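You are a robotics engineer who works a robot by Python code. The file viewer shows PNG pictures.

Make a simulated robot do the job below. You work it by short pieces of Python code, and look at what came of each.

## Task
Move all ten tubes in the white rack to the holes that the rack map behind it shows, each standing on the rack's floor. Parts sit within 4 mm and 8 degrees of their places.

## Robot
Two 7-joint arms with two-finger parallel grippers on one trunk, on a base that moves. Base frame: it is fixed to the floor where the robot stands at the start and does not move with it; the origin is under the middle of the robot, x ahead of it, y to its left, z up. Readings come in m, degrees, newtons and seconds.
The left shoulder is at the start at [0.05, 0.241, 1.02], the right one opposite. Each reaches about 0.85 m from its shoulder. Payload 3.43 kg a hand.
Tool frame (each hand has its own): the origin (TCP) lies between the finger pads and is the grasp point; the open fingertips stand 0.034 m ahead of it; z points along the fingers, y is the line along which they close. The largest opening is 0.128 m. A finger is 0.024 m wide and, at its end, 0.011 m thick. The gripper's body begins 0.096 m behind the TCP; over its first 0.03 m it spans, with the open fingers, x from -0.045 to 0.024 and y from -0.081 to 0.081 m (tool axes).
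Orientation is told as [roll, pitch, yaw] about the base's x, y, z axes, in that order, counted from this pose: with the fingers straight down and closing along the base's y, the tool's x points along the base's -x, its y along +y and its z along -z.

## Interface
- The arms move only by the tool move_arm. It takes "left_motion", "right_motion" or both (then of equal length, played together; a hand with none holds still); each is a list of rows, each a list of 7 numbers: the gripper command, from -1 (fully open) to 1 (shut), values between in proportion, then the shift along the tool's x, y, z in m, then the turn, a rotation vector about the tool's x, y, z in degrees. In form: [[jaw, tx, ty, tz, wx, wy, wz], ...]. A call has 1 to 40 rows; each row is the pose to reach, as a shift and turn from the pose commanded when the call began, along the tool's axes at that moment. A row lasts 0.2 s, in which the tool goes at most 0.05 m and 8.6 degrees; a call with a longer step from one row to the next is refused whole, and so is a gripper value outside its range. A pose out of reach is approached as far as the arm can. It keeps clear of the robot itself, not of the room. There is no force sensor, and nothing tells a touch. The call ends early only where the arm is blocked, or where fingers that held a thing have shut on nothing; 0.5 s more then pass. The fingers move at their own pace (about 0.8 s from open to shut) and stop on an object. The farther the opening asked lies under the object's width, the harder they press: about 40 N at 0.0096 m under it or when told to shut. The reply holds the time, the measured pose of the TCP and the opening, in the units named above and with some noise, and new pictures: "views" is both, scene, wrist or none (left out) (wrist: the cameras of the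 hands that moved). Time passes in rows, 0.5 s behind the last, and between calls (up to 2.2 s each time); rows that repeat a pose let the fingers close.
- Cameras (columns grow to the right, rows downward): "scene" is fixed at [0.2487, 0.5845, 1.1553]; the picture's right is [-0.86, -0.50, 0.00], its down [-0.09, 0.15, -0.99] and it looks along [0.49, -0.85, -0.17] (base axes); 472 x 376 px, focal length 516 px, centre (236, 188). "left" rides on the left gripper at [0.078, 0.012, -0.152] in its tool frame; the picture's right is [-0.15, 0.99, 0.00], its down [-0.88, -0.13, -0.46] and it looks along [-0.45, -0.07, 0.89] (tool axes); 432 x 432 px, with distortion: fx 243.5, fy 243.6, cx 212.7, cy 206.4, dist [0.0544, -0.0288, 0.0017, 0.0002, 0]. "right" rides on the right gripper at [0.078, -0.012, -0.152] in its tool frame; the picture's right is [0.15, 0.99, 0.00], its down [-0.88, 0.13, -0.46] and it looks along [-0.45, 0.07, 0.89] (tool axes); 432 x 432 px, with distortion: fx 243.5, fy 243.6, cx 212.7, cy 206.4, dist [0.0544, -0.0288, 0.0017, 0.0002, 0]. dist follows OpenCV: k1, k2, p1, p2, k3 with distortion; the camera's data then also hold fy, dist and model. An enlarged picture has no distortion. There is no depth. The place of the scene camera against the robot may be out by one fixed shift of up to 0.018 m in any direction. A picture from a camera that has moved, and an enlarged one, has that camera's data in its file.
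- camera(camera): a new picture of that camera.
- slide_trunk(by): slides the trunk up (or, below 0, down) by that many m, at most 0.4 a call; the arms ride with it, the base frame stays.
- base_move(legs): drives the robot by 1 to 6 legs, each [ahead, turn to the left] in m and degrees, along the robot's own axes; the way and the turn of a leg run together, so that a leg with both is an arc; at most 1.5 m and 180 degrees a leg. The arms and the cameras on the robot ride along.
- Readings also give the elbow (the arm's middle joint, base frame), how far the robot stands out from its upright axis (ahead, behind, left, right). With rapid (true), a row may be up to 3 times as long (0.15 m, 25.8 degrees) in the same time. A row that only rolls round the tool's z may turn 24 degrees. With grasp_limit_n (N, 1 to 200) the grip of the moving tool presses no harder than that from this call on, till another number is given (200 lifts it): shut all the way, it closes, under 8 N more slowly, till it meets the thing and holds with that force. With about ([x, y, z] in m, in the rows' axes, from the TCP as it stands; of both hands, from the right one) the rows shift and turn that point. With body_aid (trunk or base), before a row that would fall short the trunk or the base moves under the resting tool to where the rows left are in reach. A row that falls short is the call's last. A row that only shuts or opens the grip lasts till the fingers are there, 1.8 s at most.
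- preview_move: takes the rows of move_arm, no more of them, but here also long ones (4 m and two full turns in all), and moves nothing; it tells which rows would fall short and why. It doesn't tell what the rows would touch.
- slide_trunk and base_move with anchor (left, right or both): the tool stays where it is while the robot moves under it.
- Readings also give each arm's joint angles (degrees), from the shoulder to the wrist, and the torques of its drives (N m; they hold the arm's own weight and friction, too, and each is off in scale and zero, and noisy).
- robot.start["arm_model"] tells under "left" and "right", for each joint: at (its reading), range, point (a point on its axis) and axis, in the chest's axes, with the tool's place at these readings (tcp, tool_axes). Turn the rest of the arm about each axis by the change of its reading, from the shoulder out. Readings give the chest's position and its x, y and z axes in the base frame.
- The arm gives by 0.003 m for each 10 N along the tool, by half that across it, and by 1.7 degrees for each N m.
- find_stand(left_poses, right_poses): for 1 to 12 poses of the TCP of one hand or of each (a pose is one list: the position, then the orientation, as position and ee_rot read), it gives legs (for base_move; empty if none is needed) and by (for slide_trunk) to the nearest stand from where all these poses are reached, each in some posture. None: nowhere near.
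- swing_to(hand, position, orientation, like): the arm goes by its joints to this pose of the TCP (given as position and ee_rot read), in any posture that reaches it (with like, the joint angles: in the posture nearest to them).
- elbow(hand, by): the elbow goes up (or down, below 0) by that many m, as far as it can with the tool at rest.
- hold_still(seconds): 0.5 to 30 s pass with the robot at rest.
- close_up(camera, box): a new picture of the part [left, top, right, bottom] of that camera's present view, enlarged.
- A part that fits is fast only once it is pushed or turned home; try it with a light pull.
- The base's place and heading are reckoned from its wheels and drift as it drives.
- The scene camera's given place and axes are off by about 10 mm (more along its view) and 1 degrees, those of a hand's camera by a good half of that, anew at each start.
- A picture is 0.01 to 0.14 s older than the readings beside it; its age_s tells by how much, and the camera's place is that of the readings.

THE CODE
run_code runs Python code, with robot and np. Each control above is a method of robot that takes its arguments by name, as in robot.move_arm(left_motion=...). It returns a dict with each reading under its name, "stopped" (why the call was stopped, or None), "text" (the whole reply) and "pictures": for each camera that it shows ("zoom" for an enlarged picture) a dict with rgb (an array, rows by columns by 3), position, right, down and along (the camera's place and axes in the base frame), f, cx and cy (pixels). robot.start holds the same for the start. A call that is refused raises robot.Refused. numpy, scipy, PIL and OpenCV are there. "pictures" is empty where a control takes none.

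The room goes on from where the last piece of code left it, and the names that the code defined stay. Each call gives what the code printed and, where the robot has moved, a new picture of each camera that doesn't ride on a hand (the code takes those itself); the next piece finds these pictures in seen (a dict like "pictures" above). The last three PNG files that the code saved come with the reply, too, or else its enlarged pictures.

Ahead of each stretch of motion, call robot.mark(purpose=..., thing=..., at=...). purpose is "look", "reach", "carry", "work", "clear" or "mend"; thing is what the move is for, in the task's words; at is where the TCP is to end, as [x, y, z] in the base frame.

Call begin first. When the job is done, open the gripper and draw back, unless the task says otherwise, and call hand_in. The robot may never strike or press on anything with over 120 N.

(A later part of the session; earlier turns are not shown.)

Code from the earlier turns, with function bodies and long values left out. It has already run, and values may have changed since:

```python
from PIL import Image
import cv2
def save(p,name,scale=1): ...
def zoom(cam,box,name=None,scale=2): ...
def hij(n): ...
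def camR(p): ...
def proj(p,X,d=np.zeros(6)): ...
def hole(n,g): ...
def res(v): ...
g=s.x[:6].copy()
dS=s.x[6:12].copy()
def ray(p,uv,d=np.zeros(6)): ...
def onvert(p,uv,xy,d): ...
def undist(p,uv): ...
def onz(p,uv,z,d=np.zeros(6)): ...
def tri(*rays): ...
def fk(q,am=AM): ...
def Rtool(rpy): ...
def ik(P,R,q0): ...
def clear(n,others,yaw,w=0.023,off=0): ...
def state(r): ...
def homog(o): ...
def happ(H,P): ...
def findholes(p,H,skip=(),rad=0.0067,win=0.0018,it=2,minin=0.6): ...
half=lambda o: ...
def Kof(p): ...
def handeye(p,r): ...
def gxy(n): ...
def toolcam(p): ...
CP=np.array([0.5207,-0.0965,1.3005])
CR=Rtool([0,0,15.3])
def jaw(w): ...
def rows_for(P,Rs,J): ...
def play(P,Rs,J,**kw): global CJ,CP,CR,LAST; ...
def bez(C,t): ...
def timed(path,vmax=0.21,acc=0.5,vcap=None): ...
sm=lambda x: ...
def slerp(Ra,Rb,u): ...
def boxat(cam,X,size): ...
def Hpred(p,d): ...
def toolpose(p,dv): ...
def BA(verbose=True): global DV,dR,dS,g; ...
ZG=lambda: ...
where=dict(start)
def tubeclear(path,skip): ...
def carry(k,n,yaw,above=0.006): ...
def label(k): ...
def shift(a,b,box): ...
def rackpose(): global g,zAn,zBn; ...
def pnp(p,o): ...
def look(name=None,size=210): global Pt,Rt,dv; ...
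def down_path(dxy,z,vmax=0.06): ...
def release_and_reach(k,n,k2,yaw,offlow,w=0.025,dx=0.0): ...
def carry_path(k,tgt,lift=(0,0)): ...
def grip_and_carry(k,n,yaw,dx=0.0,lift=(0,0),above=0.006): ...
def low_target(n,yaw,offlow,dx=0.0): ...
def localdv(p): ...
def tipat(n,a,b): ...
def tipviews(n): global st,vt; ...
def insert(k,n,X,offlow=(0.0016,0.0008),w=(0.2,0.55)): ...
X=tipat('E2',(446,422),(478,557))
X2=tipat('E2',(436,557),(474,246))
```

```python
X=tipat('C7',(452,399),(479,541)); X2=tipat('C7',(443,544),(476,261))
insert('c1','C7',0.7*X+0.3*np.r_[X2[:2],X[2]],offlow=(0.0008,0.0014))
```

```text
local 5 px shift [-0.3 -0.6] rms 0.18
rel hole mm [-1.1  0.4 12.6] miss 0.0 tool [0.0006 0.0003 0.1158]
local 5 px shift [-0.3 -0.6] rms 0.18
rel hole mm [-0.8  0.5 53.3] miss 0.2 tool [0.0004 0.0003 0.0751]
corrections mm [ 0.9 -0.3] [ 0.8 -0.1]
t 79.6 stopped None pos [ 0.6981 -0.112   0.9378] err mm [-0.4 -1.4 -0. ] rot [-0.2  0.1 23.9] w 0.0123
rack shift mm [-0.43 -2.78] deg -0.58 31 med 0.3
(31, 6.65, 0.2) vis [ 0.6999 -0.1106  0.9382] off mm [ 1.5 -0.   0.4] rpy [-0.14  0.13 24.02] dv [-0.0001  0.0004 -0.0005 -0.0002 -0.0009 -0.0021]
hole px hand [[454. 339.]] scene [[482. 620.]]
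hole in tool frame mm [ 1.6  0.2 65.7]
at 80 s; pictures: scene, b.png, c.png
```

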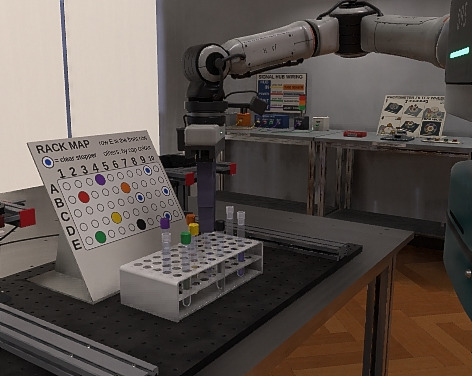

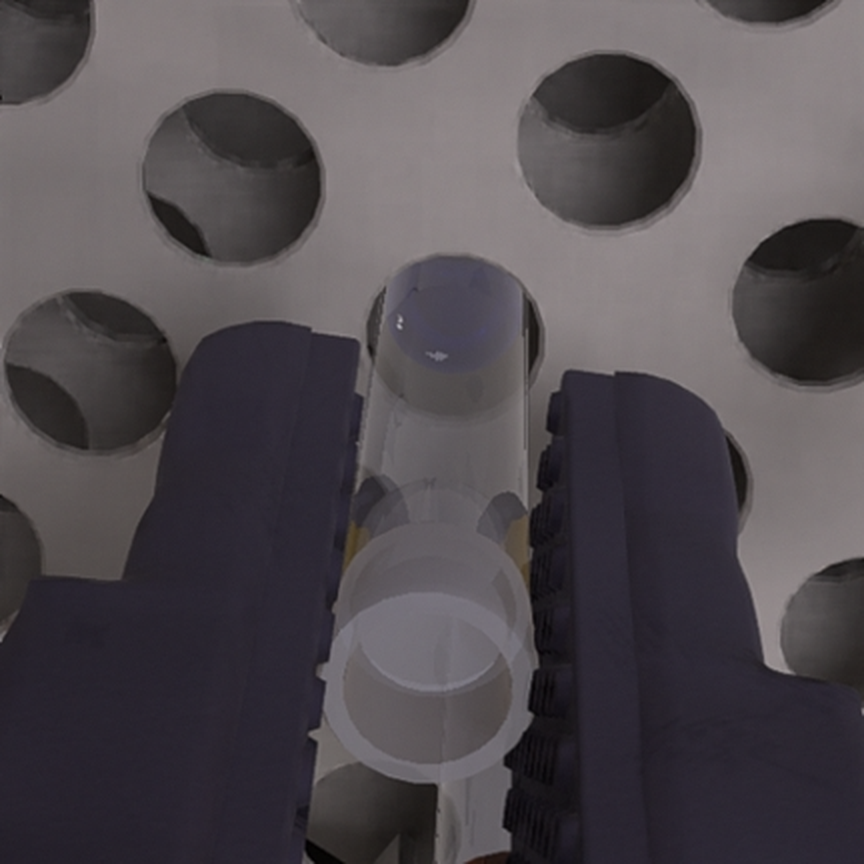

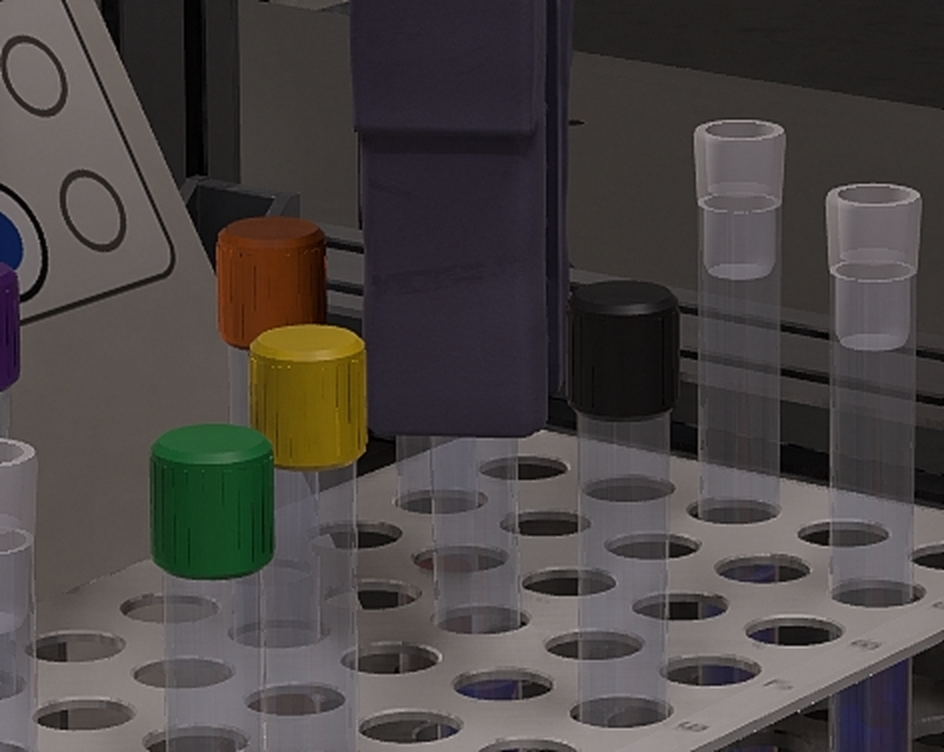

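```python
release_and_reach('c1','C7','red',24,np.array([0.0010,0.0003,0]))
print(LAST['right_joint angles'],LAST['right_elbow'])
```

```text
finger clearance there mm 24.5
t 80.4 stopped None pos [ 0.6981 -0.1119  0.9377] err mm [-0.4 -1.3 -0.1] rot [-0.2  0.1 23.9] w 0.025
t 82.7 stopped None pos [ 0.7325 -0.1559  0.9389] err mm [-0.6  1.   1. ] rot [-0.2  0.2 23.9] w 0.025
rack shift mm [-0.45 -2.75] deg -0.56 34 med 0.27
(32, 6.69, 0.16) vis [ 0.7349 -0.1555  0.9392] off mm [1.8 1.4 1.3] rpy [ 0.03  0.09 24.05] dv [-0.0016 -0.0001  0.0012 -0.0007  0.0033  0.0005]
hole px hand [[457. 341.]] scene [[476. 608.]]
hole in tool frame mm [ 1.  -0.5 66.7]
[104.7, 52.3, -113.6, 90.8, -81.1, 78.3, -153.0] [0.5314, -0.3693, 1.2331]
at 83 s; pictures: scene, a.png, b.png, c.png
```

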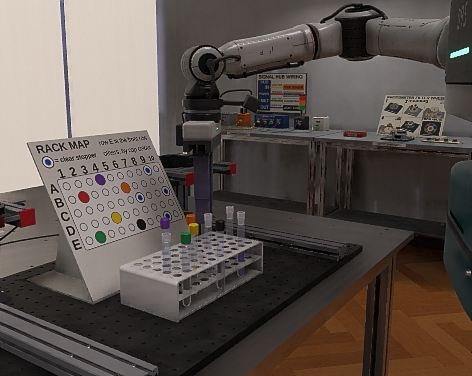

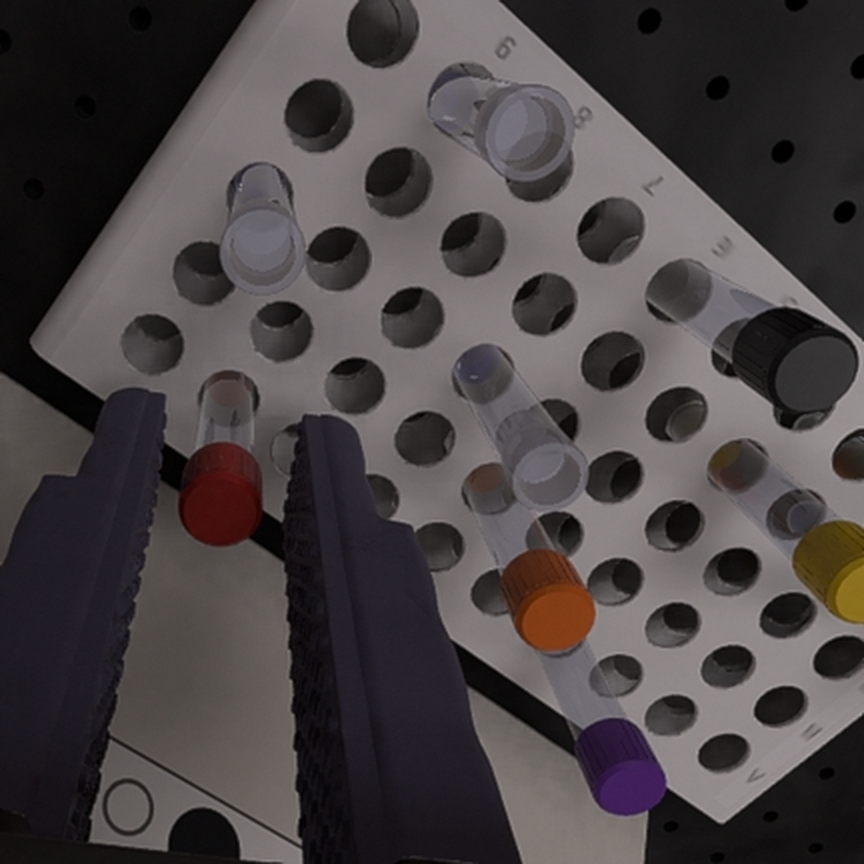

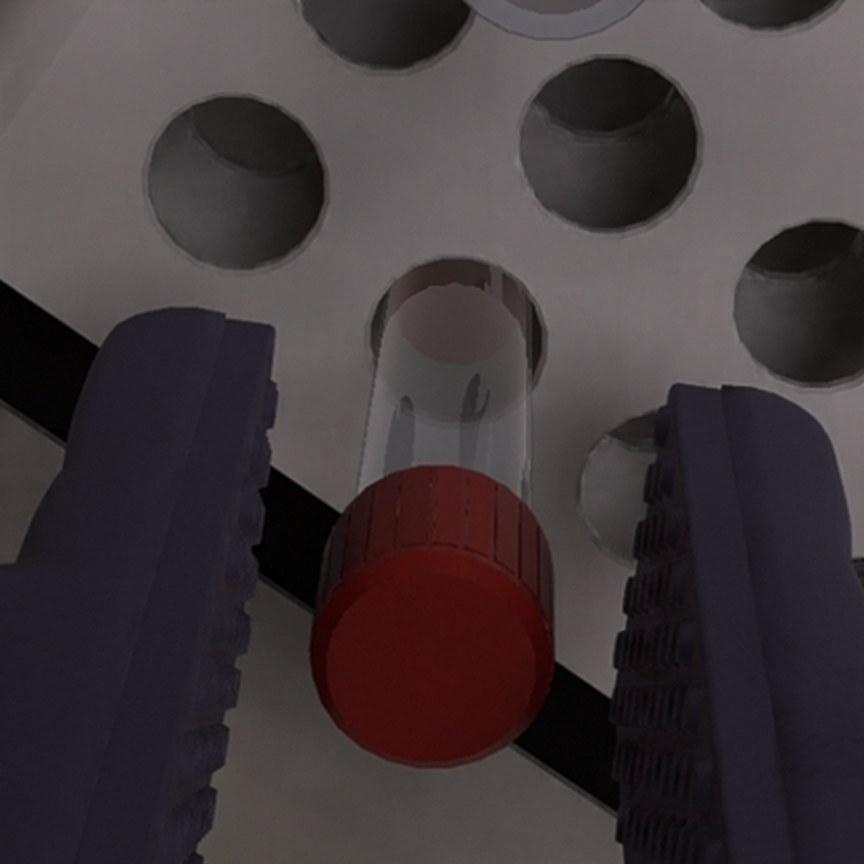

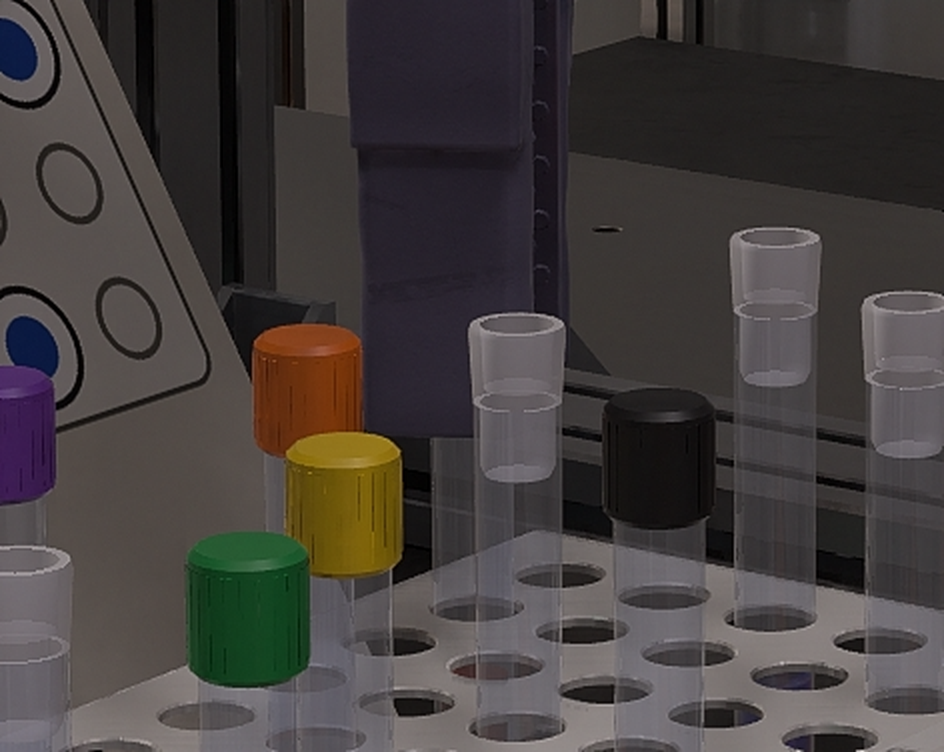

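```python
OFF=np.array([0.0010,0.0015,0.0008])
grip_and_carry('red','B2',24,dx=0.0006,lift=(0.0,0.0007))
```

```text
finger clearance at target mm 11.2
arc 0.06 0.04 clearance 0.013
t 83.9 stopped None pos [ 0.7325 -0.1561  0.939 ] err mm [-0.6  0.8  1.1] rot [-0.2  0.2 23.9] w 0.0138
t 87.1 stopped None pos [ 0.7257 -0.0103  1.0001] err mm [-0.5 -0.4  0.4] rot [-0.2  0.2 23.9] w 0.0138
rack shift mm [-0.88 -1.72] deg -0.58 37 med 0.25
(30, 6.65, 0.14) vis [ 0.7281 -0.0078  0.9996] off mm [ 2.   2.1 -0.1] rpy [-0.17  0.28 23.97] dv [ 0.0001  0.0004 -0.0004  0.0009  0.0011 -0.0006]
hole px hand [[437. 376.]] scene [[489. 638.]]
expected tip px [[422. 411.]] [[485. 553.]]
at 87 s; pictures: scene, a.png, b.png, c.png
```

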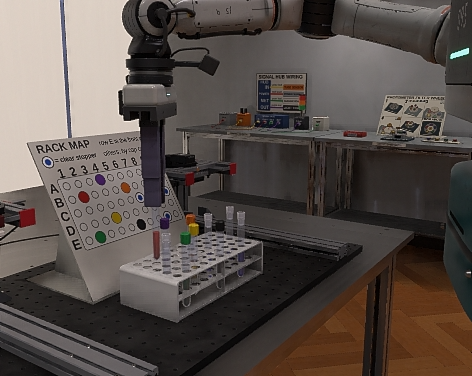

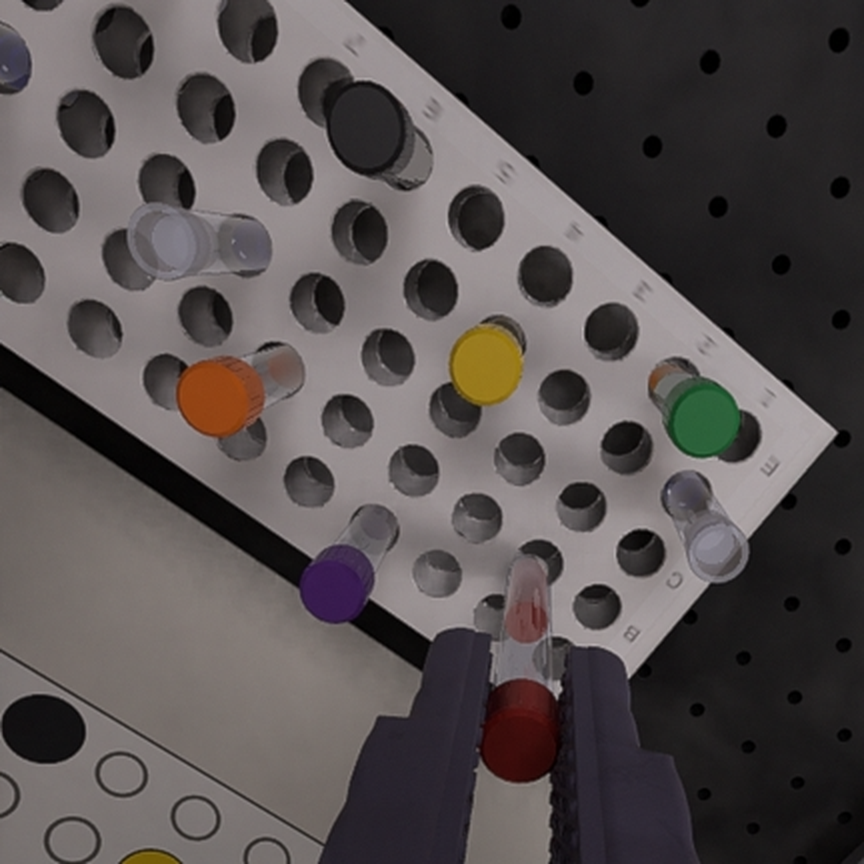

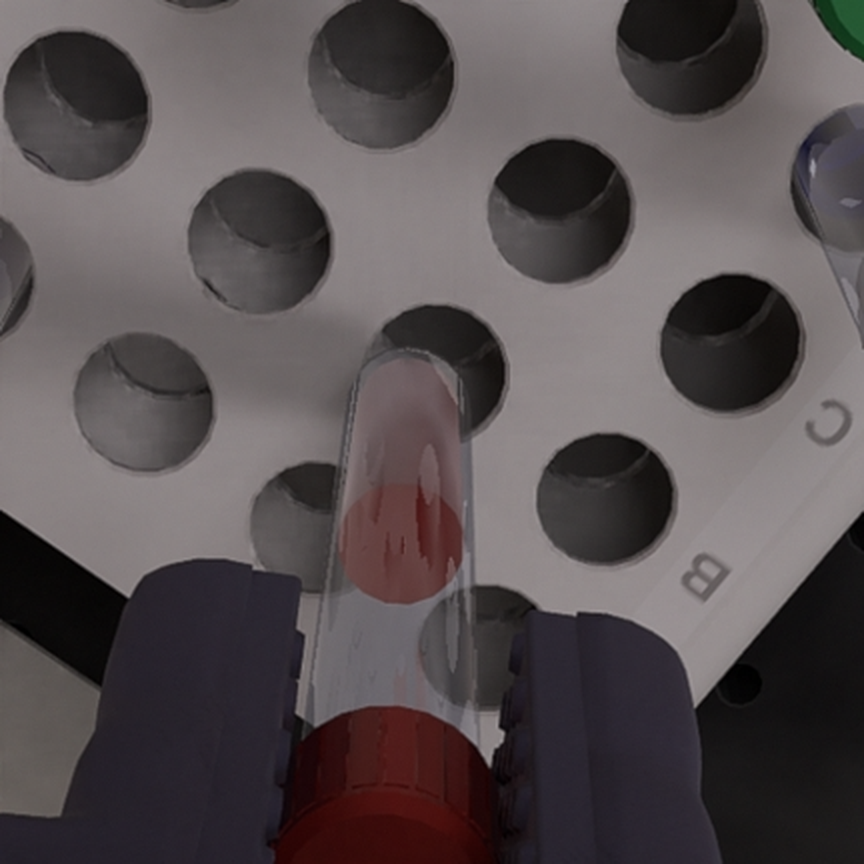

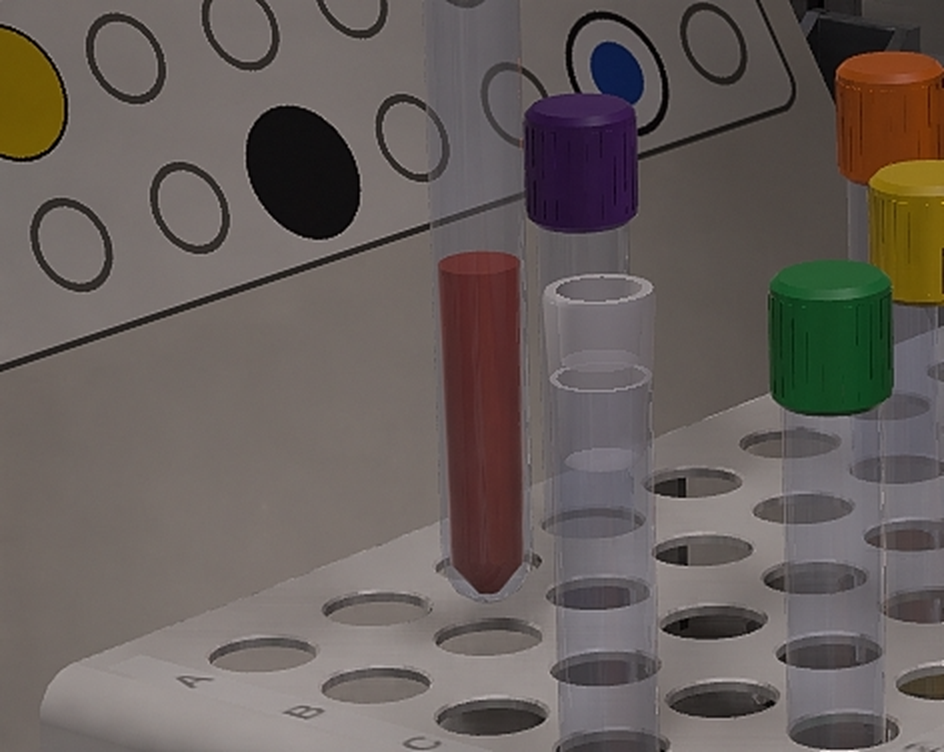

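```python
X=tipat('B2',(408,409),(487,556)); X2=tipat('B2',(401,543),(479,264))
insert('red','B2',0.7*X+0.3*np.r_[X2[:2],X[2]],offlow=(0.0012,0.0010),w=(0.2,0.8))
```

```text
local 5 px shift [-1.  -0.9] rms 0.28
rel hole mm [ 1.7 -1.8 10.4] miss 0.3 tool [ 0.0004 -0.0005  0.1173]
local 5 px shift [-1.  -0.9] rms 0.28
rel hole mm [ 1.6 -1.6 49.6] miss 0.4 tool [ 0.0005 -0.0003  0.078 ]
corrections mm [-1.5  2. ] [-1.   2.7]
t 89.1 stopped None pos [ 0.7236 -0.0074  0.94  ] err mm [-1.5 -0.2  1. ] rot [-0.2  0.1 23.9] w 0.0138
rack shift mm [-0.68 -0.63] deg -0.47 35 med 0.24
(24, 6.68, 0.16) vis [ 0.7255 -0.0054  0.9405] off mm [0.4 1.8 1.5] rpy [-0.12  0.14 24.  ] dv [0.0008 0.     0.0012 0.001  0.0007 0.0001]
hole px hand [[432. 341.]] scene [[484. 641.]]
hole in tool frame mm [-0.4 -0.3 68. ]
at 89 s; pictures: scene, b.png, c.png
```

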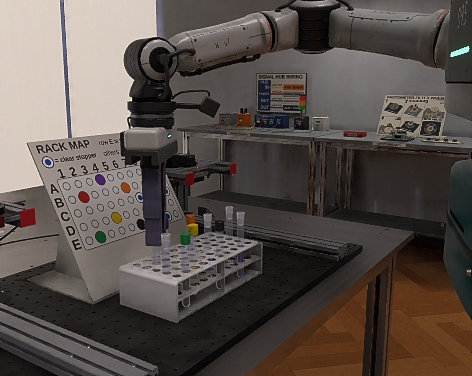

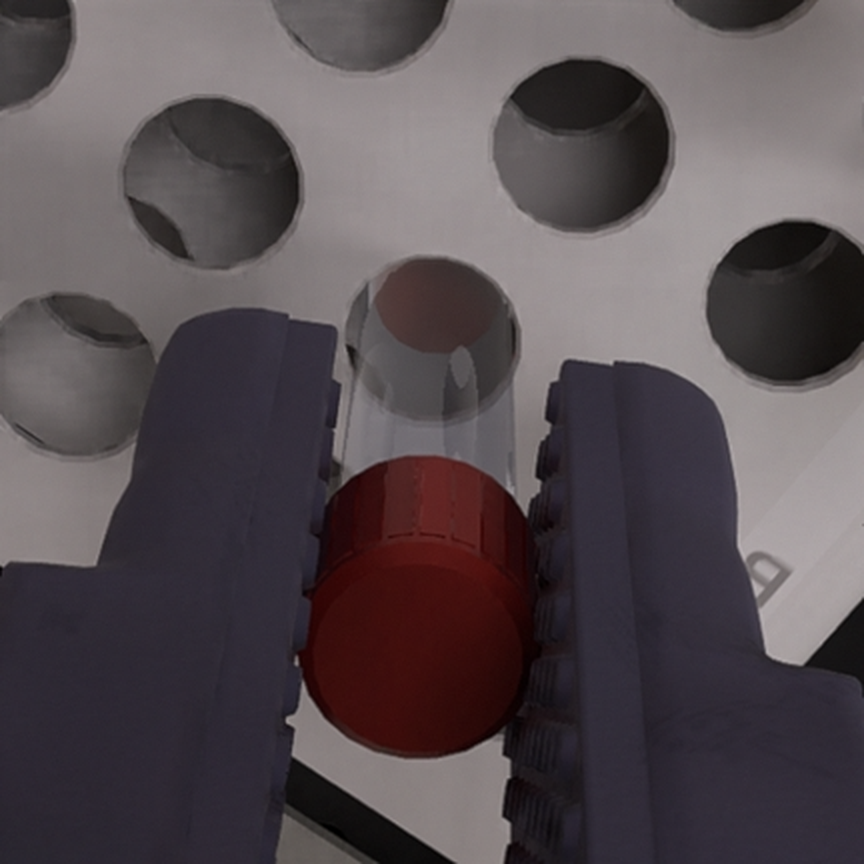

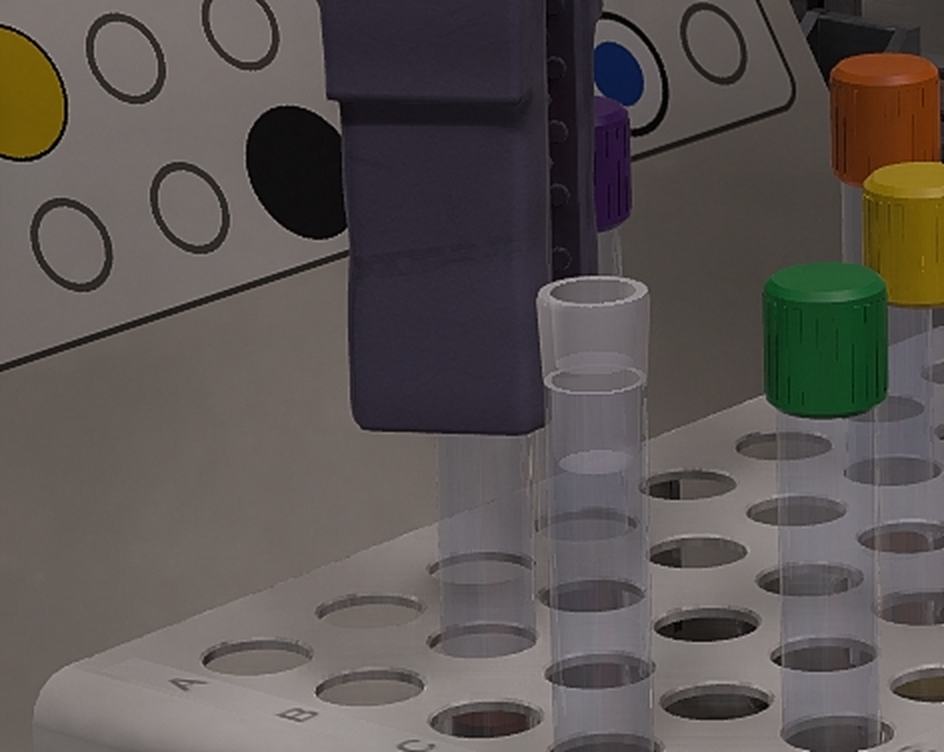

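```python
release_and_reach('red','B2','c2',24,np.array([0.0012,0.0019,0]))
print(LAST['right_joint angles'],LAST['right_elbow'],LAST['left_position'])
```

```text
finger clearance there mm 8.0
t 89.8 stopped None pos [ 0.7236 -0.0074  0.9399] err mm [-1.5 -0.2  0.9] rot [-0.2  0.1 23.9] w 0.0249
t 92.0 stopped None pos [0.6872 0.0165 0.9369] err mm [-0.2  0.3 -1. ] rot [-0.2  0.2 23.9] w 0.0249
rack shift mm [-0.55 -0.64] deg -0.6 34 med 0.28
(21, 6.64, 0.23) vis [0.6895 0.0178 0.9384] off mm [2.1 1.5 0.5] rpy [ 0.01  0.05 23.91] dv [ 0.0006  0.0012  0.0005 -0.0028  0.001   0.0028]
hole px hand [[435. 320.]] scene [[484. 657.]]
hole in tool frame mm [ 0.3  0.8 65.9]
[103.4, 28.5, -112.1, 89.2, -77.6, 75.0, -132.0] [0.58, -0.2516, 1.2478] [0.546, 0.2491, 1.322]
at 92 s; pictures: scene, a.png, b.png, c.png
```

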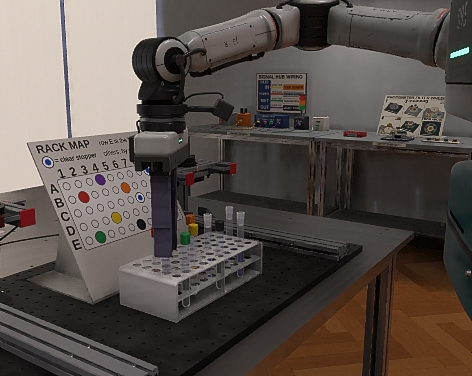

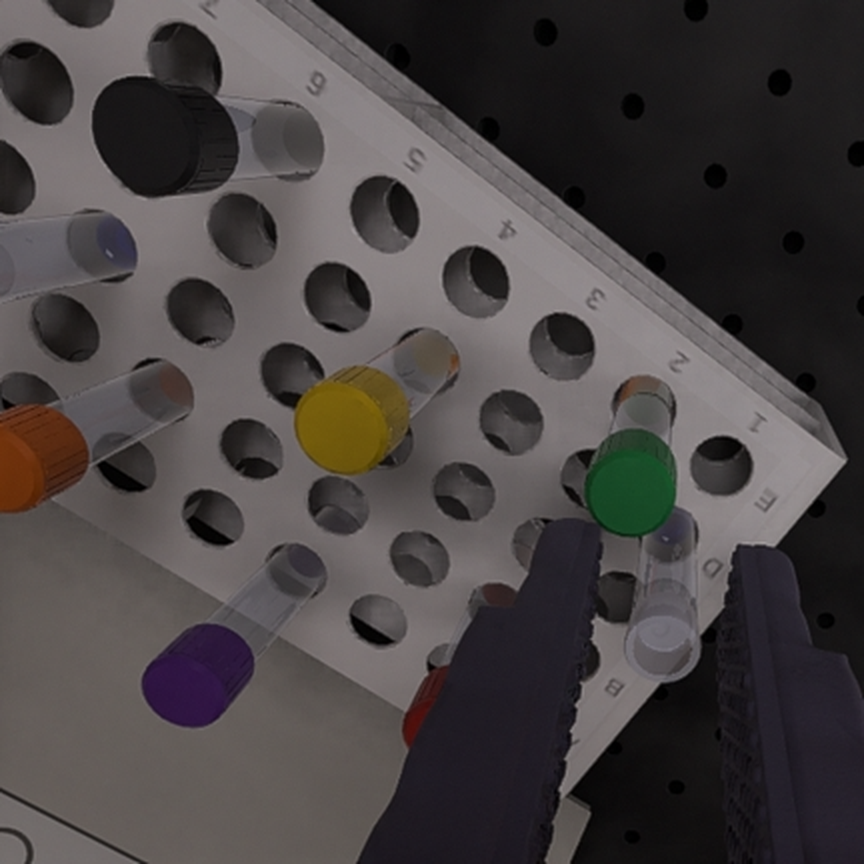

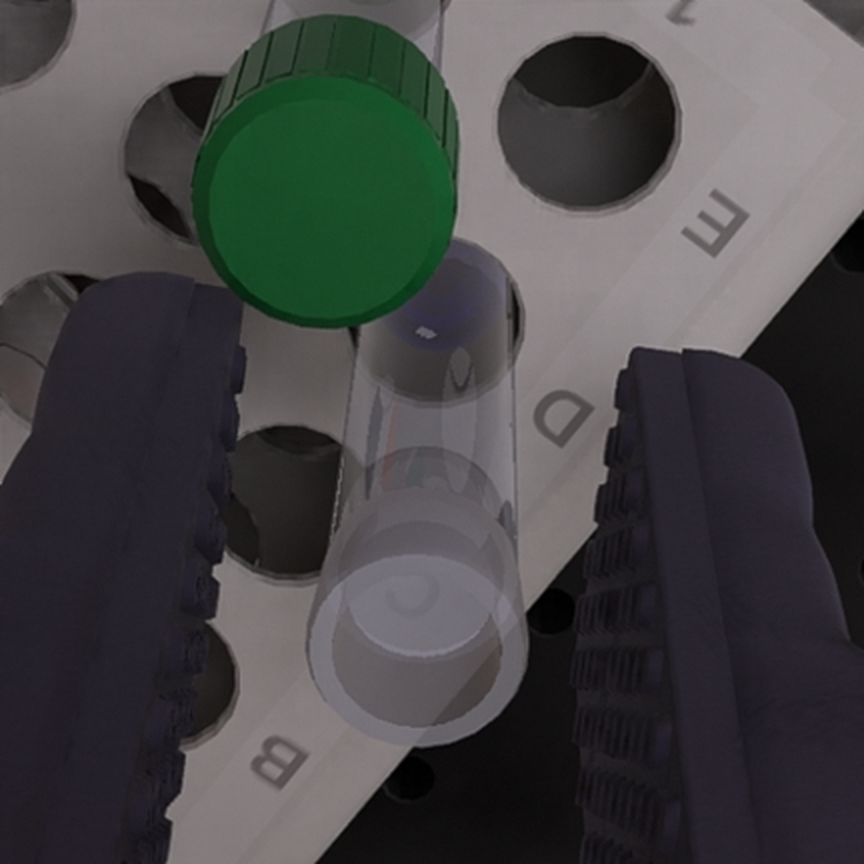

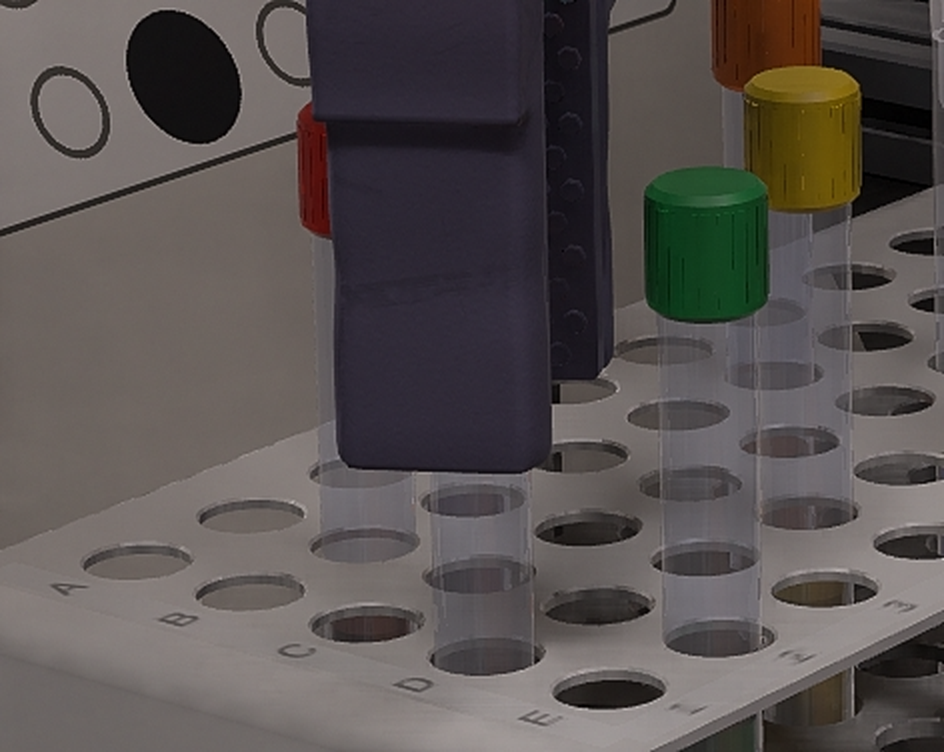

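```python
OFF=np.array([0.0011,0.0012,0.0010])
grip_and_carry('c2','A9',22,dx=0.0002,lift=(0.0002,0.0003))
```

```text
finger clearance at target mm 24.2
arc 0.06 0.04 clearance 0.0121
t 93.3 stopped None pos [0.6873 0.0166 0.9369] err mm [-0.1  0.4 -1. ] rot [-0.2  0.1 23.9] w 0.0121
t 96.7 stopped None pos [ 0.7336 -0.1576  1.001 ] err mm [ 0.3 -1.5  1.5] rot [-0.1  0.  22. ] w 0.0121
rack shift mm [-0.69 -0.57] deg -0.43 39 med 0.26
(41, 6.65, 0.12) vis [ 0.736  -0.1561  1.0001] off mm [2.7 0.1 0.6] rpy [ 0.02 -0.06 22.28] dv [-0.     -0.0003  0.0011 -0.0006  0.0031 -0.0002]
hole px hand [[430. 373.]] scene [[481. 612.]]
expected tip px [[409. 415.]] [[476. 534.]]
at 97 s; pictures: scene, a.png, b.png, c.png
```

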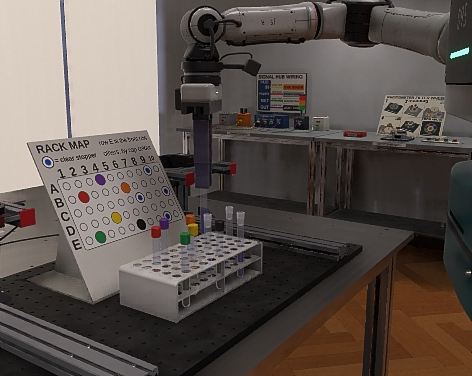

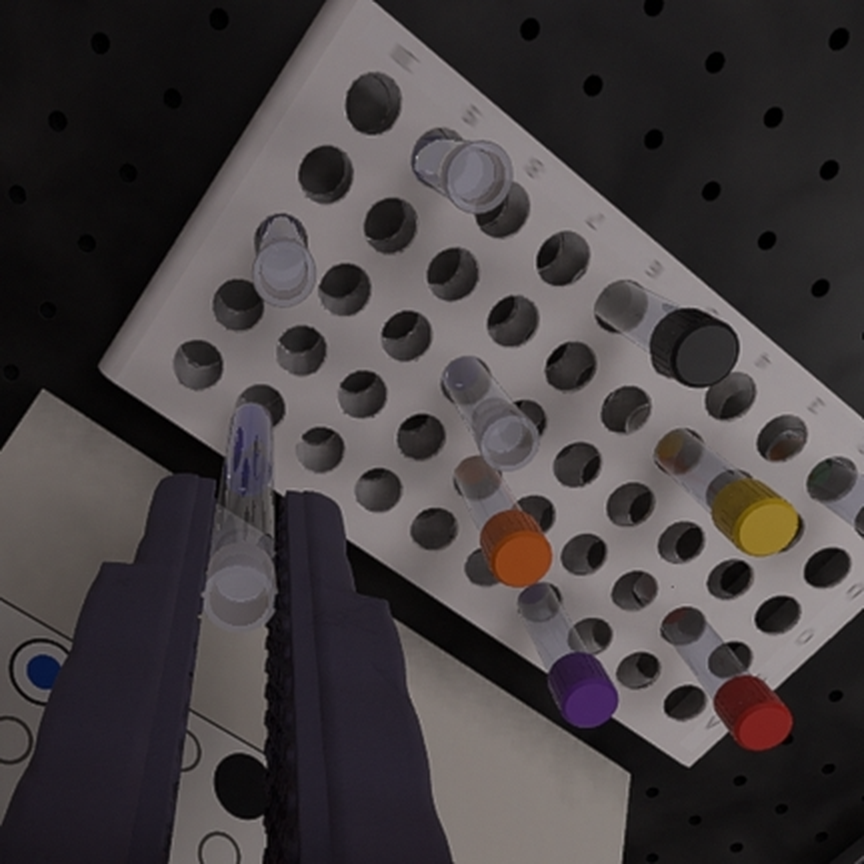

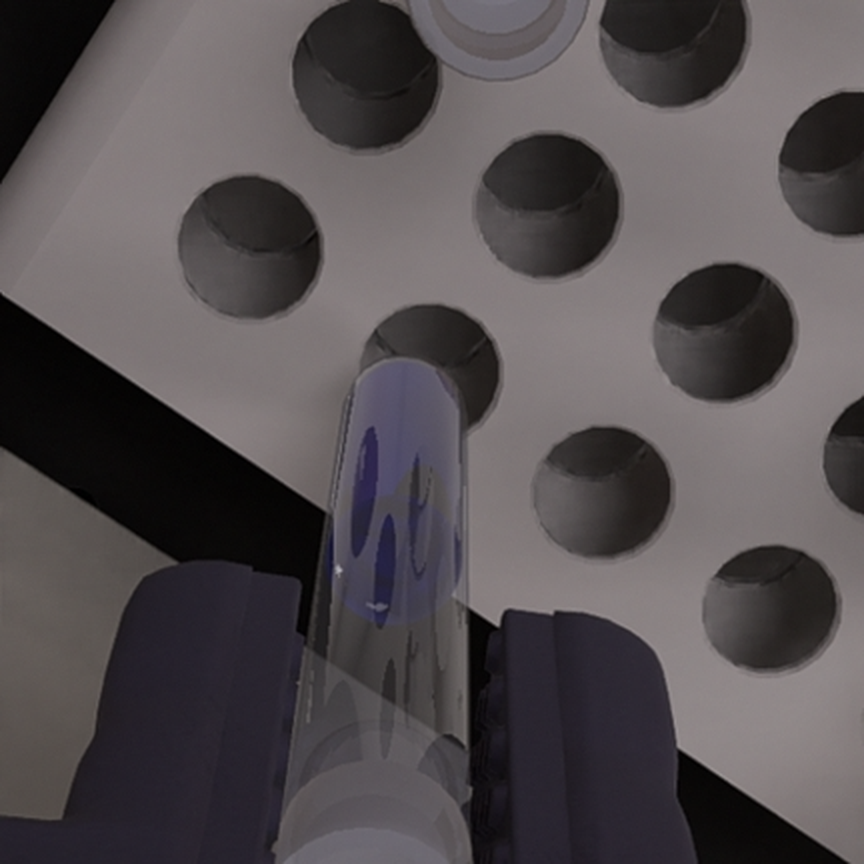

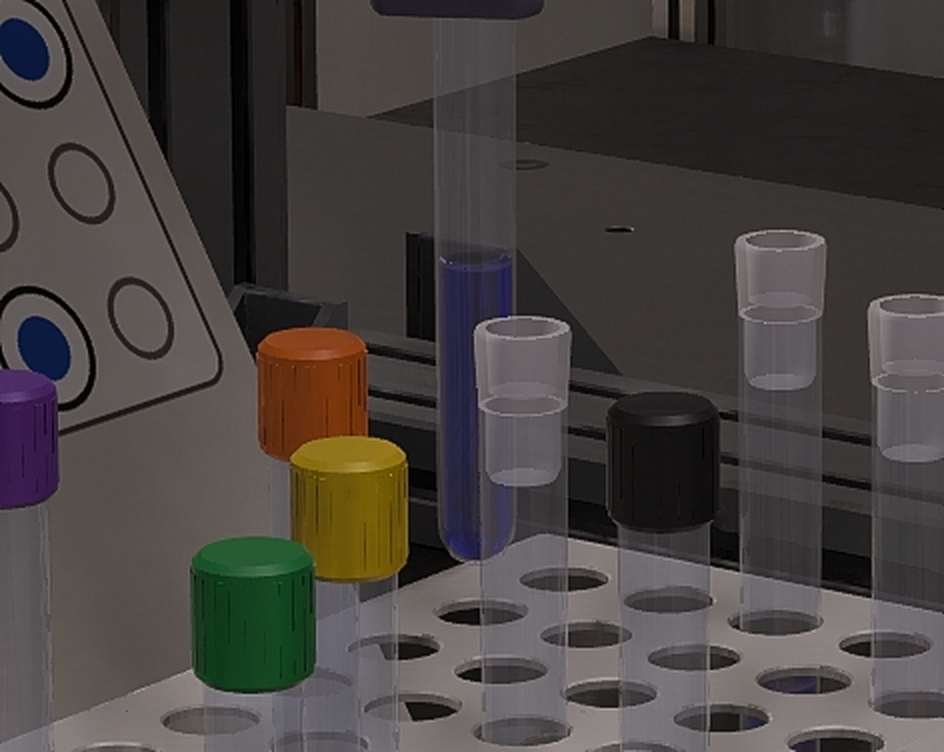

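```python
X=tipat('A9',(404,419),(477,524)); X2=tipat('A9',(395,562),(476,260))
insert('c2','A9',0.7*X+0.3*np.r_[X2[:2],X[2]],offlow=(0.0015,0.0010))
```

```text
local 4 px shift [-0.5 -0.2] rms 0.38
rel hole mm [ 1.7 -1.6 13.1] miss 0.2 tool [0.0001 0.0004 0.1151]
local 4 px shift [-0.5 -0.2] rms 0.38
rel hole mm [ 1.7 -1.7 53.9] miss 0.2 tool [0.0001 0.0003 0.0743]
corrections mm [-1.4  1.4] [-1.   1.1]
t 98.5 stopped None pos [ 0.7315 -0.1566  0.9382] err mm [-0.7 -1.6  0.9] rot [-0.1  0.  22. ] w 0.012
rack shift mm [-0.75 -0.62] deg -0.51 38 med 0.31
(32, 6.69, 0.16) vis [ 0.7336 -0.1551  0.9388] off mm [ 1.4 -0.1  1.5] rpy [ 0.01 -0.03 22.23] dv [-0.0001 -0.0011  0.0007 -0.0003  0.0048  0.0013]
hole px hand [[434. 351.]] scene [[482. 612.]]
hole in tool frame mm [-0.4  0.8 66.3]
at 99 s; pictures: scene, b.png, c.png
```

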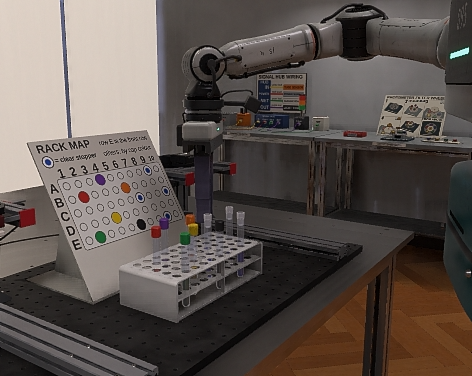

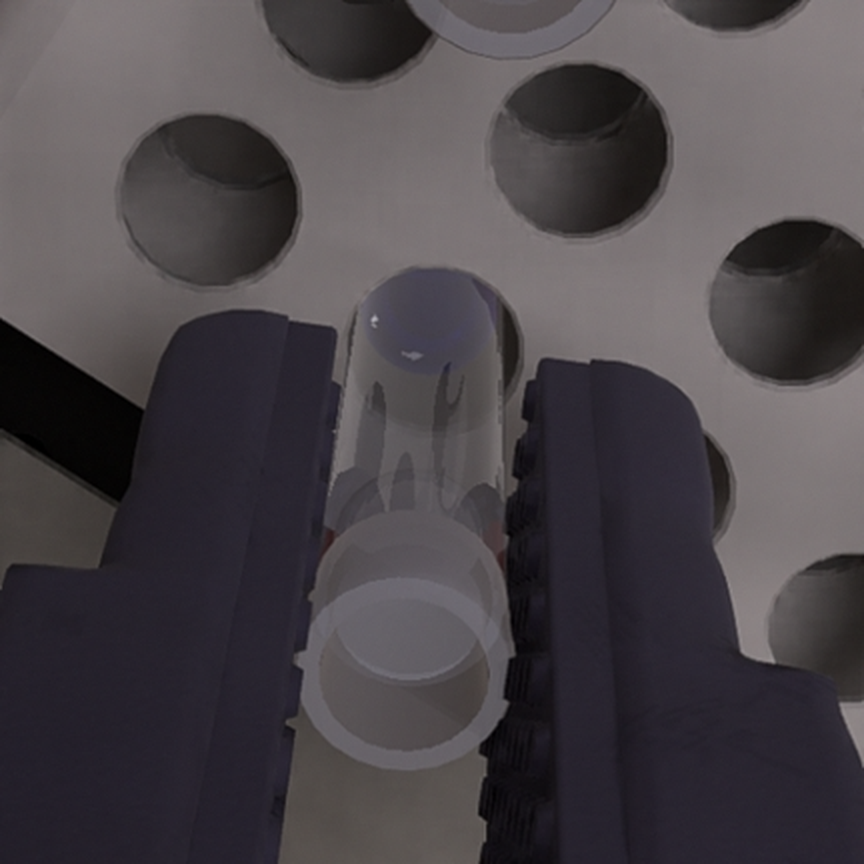

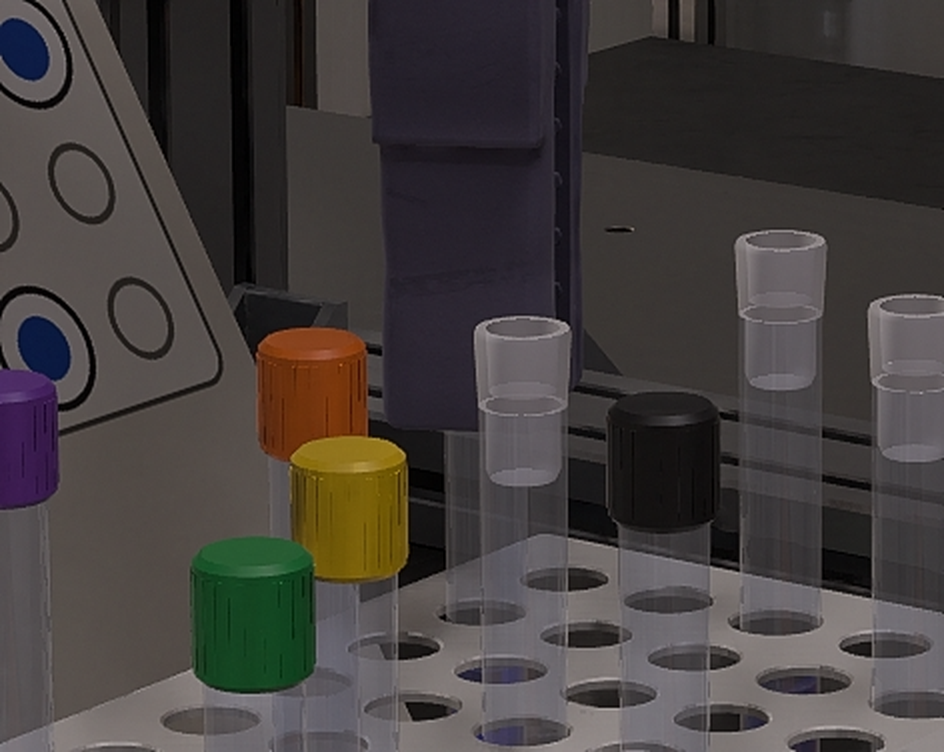

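```python
where['c2']='A9'
end=np.array([0.58,-0.115,1.13]); a=CP+[0,0,0.04]
P,sk,L=timed([CP]+[bez([a,a+[0,0,0.1],end],t) for t in np.linspace(0,1,40)],vmax=0.2,acc=0.35,vcap=lambda s,e:0.1 if s<0.035 else 1)
J=[jaw(0.025)+(-1-jaw(0.025))*sm((s-0.06)/(L-0.09)) for s in sk]
robot.mark(purpose='clear',thing='clear-stoppered tube in hole A9',at=[float(x) for x in end])
play([CP]+list(P),[CR]*(len(P)+1),[jaw(0.025)]+J)
rackpose()
vF=zoom('right',boxat('right',np.array([hole(n,g)+[0,0,0.025] for n in ('A1','A10','E1','E10')]),165))
o,H,i=findholes(vF,Hpred(vF,dR),win=0.003,it=2,minin=0.7); dvF=pnp(vF,o); print(i)
sF=zoom('scene',[143,196,258,288]); sG=zoom('scene',[165,245,270,329],'c.png')
MAP=dict(A4='purple',B2='red',B6='orange',D4='yellow',E2='green',E6='black',A9='clear',C7='clear',C10='clear',E9='clear')
def overlay(p,d,name):
    im=cv2.resize(np.array(p['rgb']).astype(np.uint8),None,fx=2,fy=2,interpolation=cv2.INTER_CUBIC)
    for n,c in MAP.items():
        u=proj(p,hole(n,g)+[0,0,0.0587],d)[0]*2
        cv2.drawMarker(im,tuple(int(round(x)) for x in u),(0,255,255),cv2.MARKER_CROSS,12,1)
        cv2.putText(im,n+' '+c,(int(u[0])-30,int(u[1])-16),cv2.FONT_HERSHEY_SIMPLEX,0.45,(0,255,255),1)
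    Image.fromarray(im).save(name)
overlay(vF,dR+dvF,'a.png'); overlay(sF,dS,'b.png')
```

```text
t 101.7 stopped None pos [ 0.5794 -0.1136  1.1306] err mm [-0.6  1.4  0.6] rot [ 0.  -0.2 21.6] w 0.1281
rack shift mm [-0.71 -0.63] deg -0.49 39 med 0.31
(38, 6.6, 0.17)
at 102 s; pictures: scene, c.png, a.png, b.png
```

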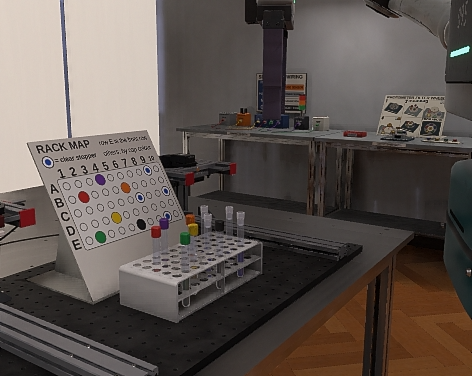

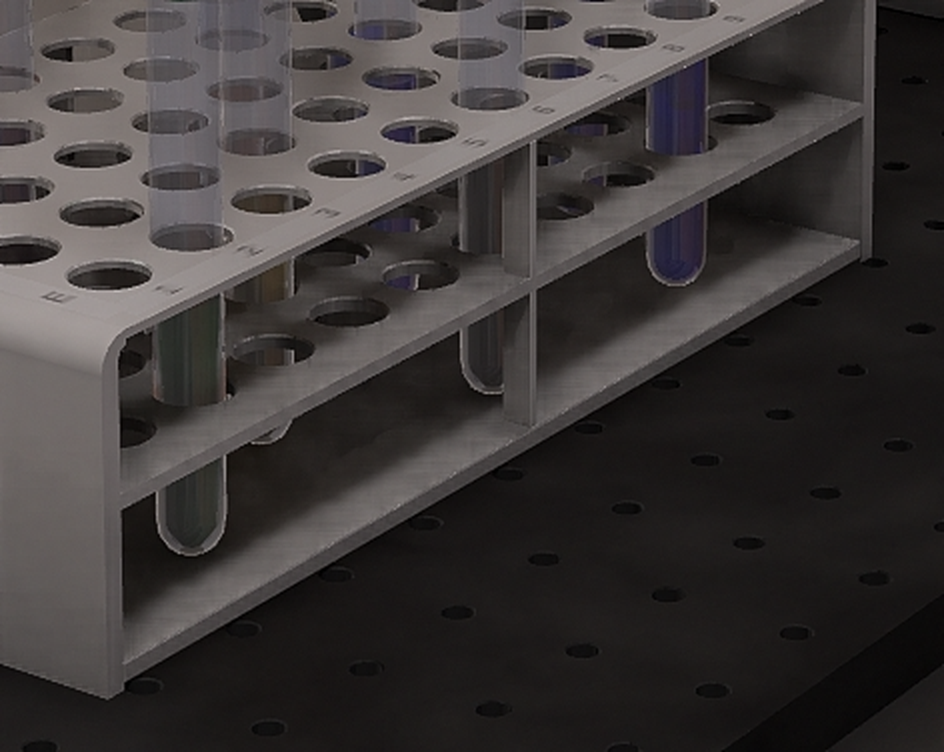

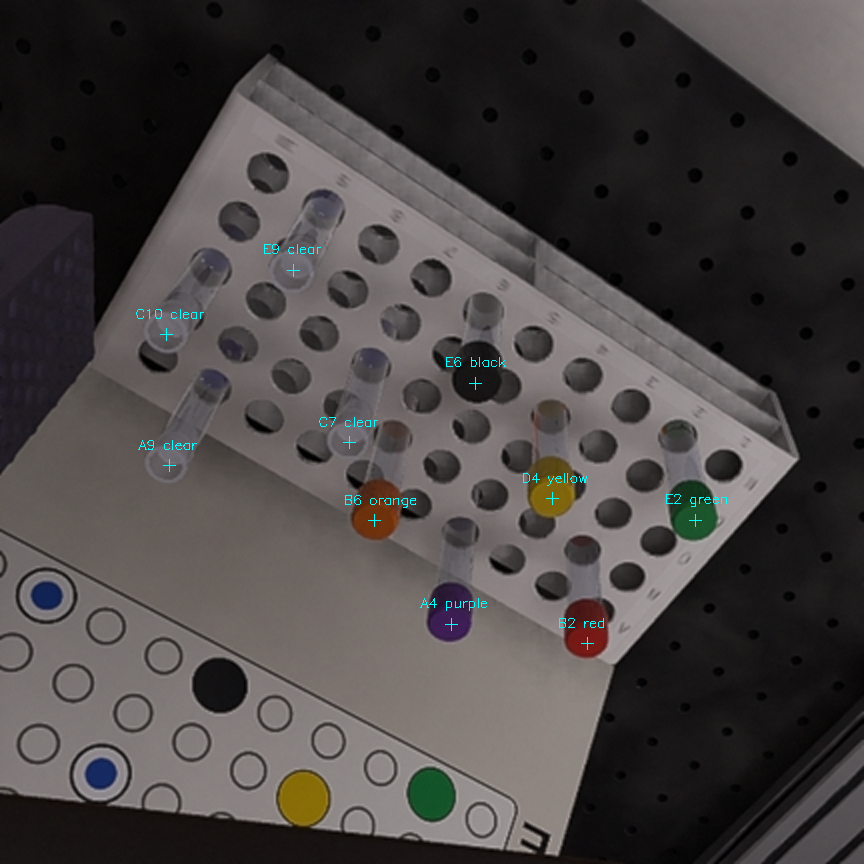

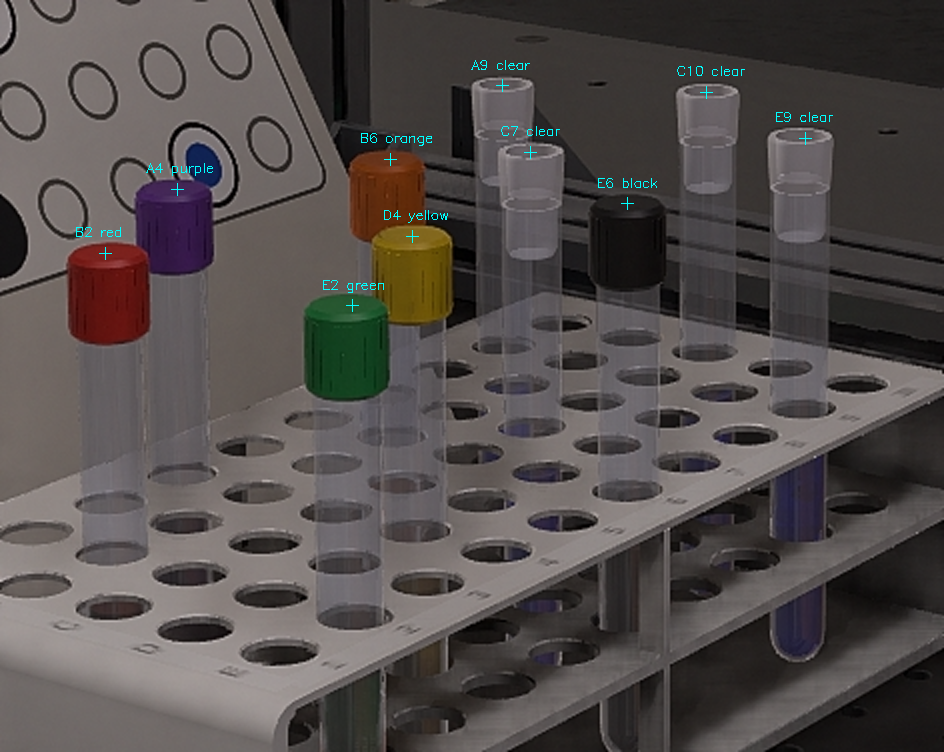

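Request:
hand_in()

```text
Handed in.
```

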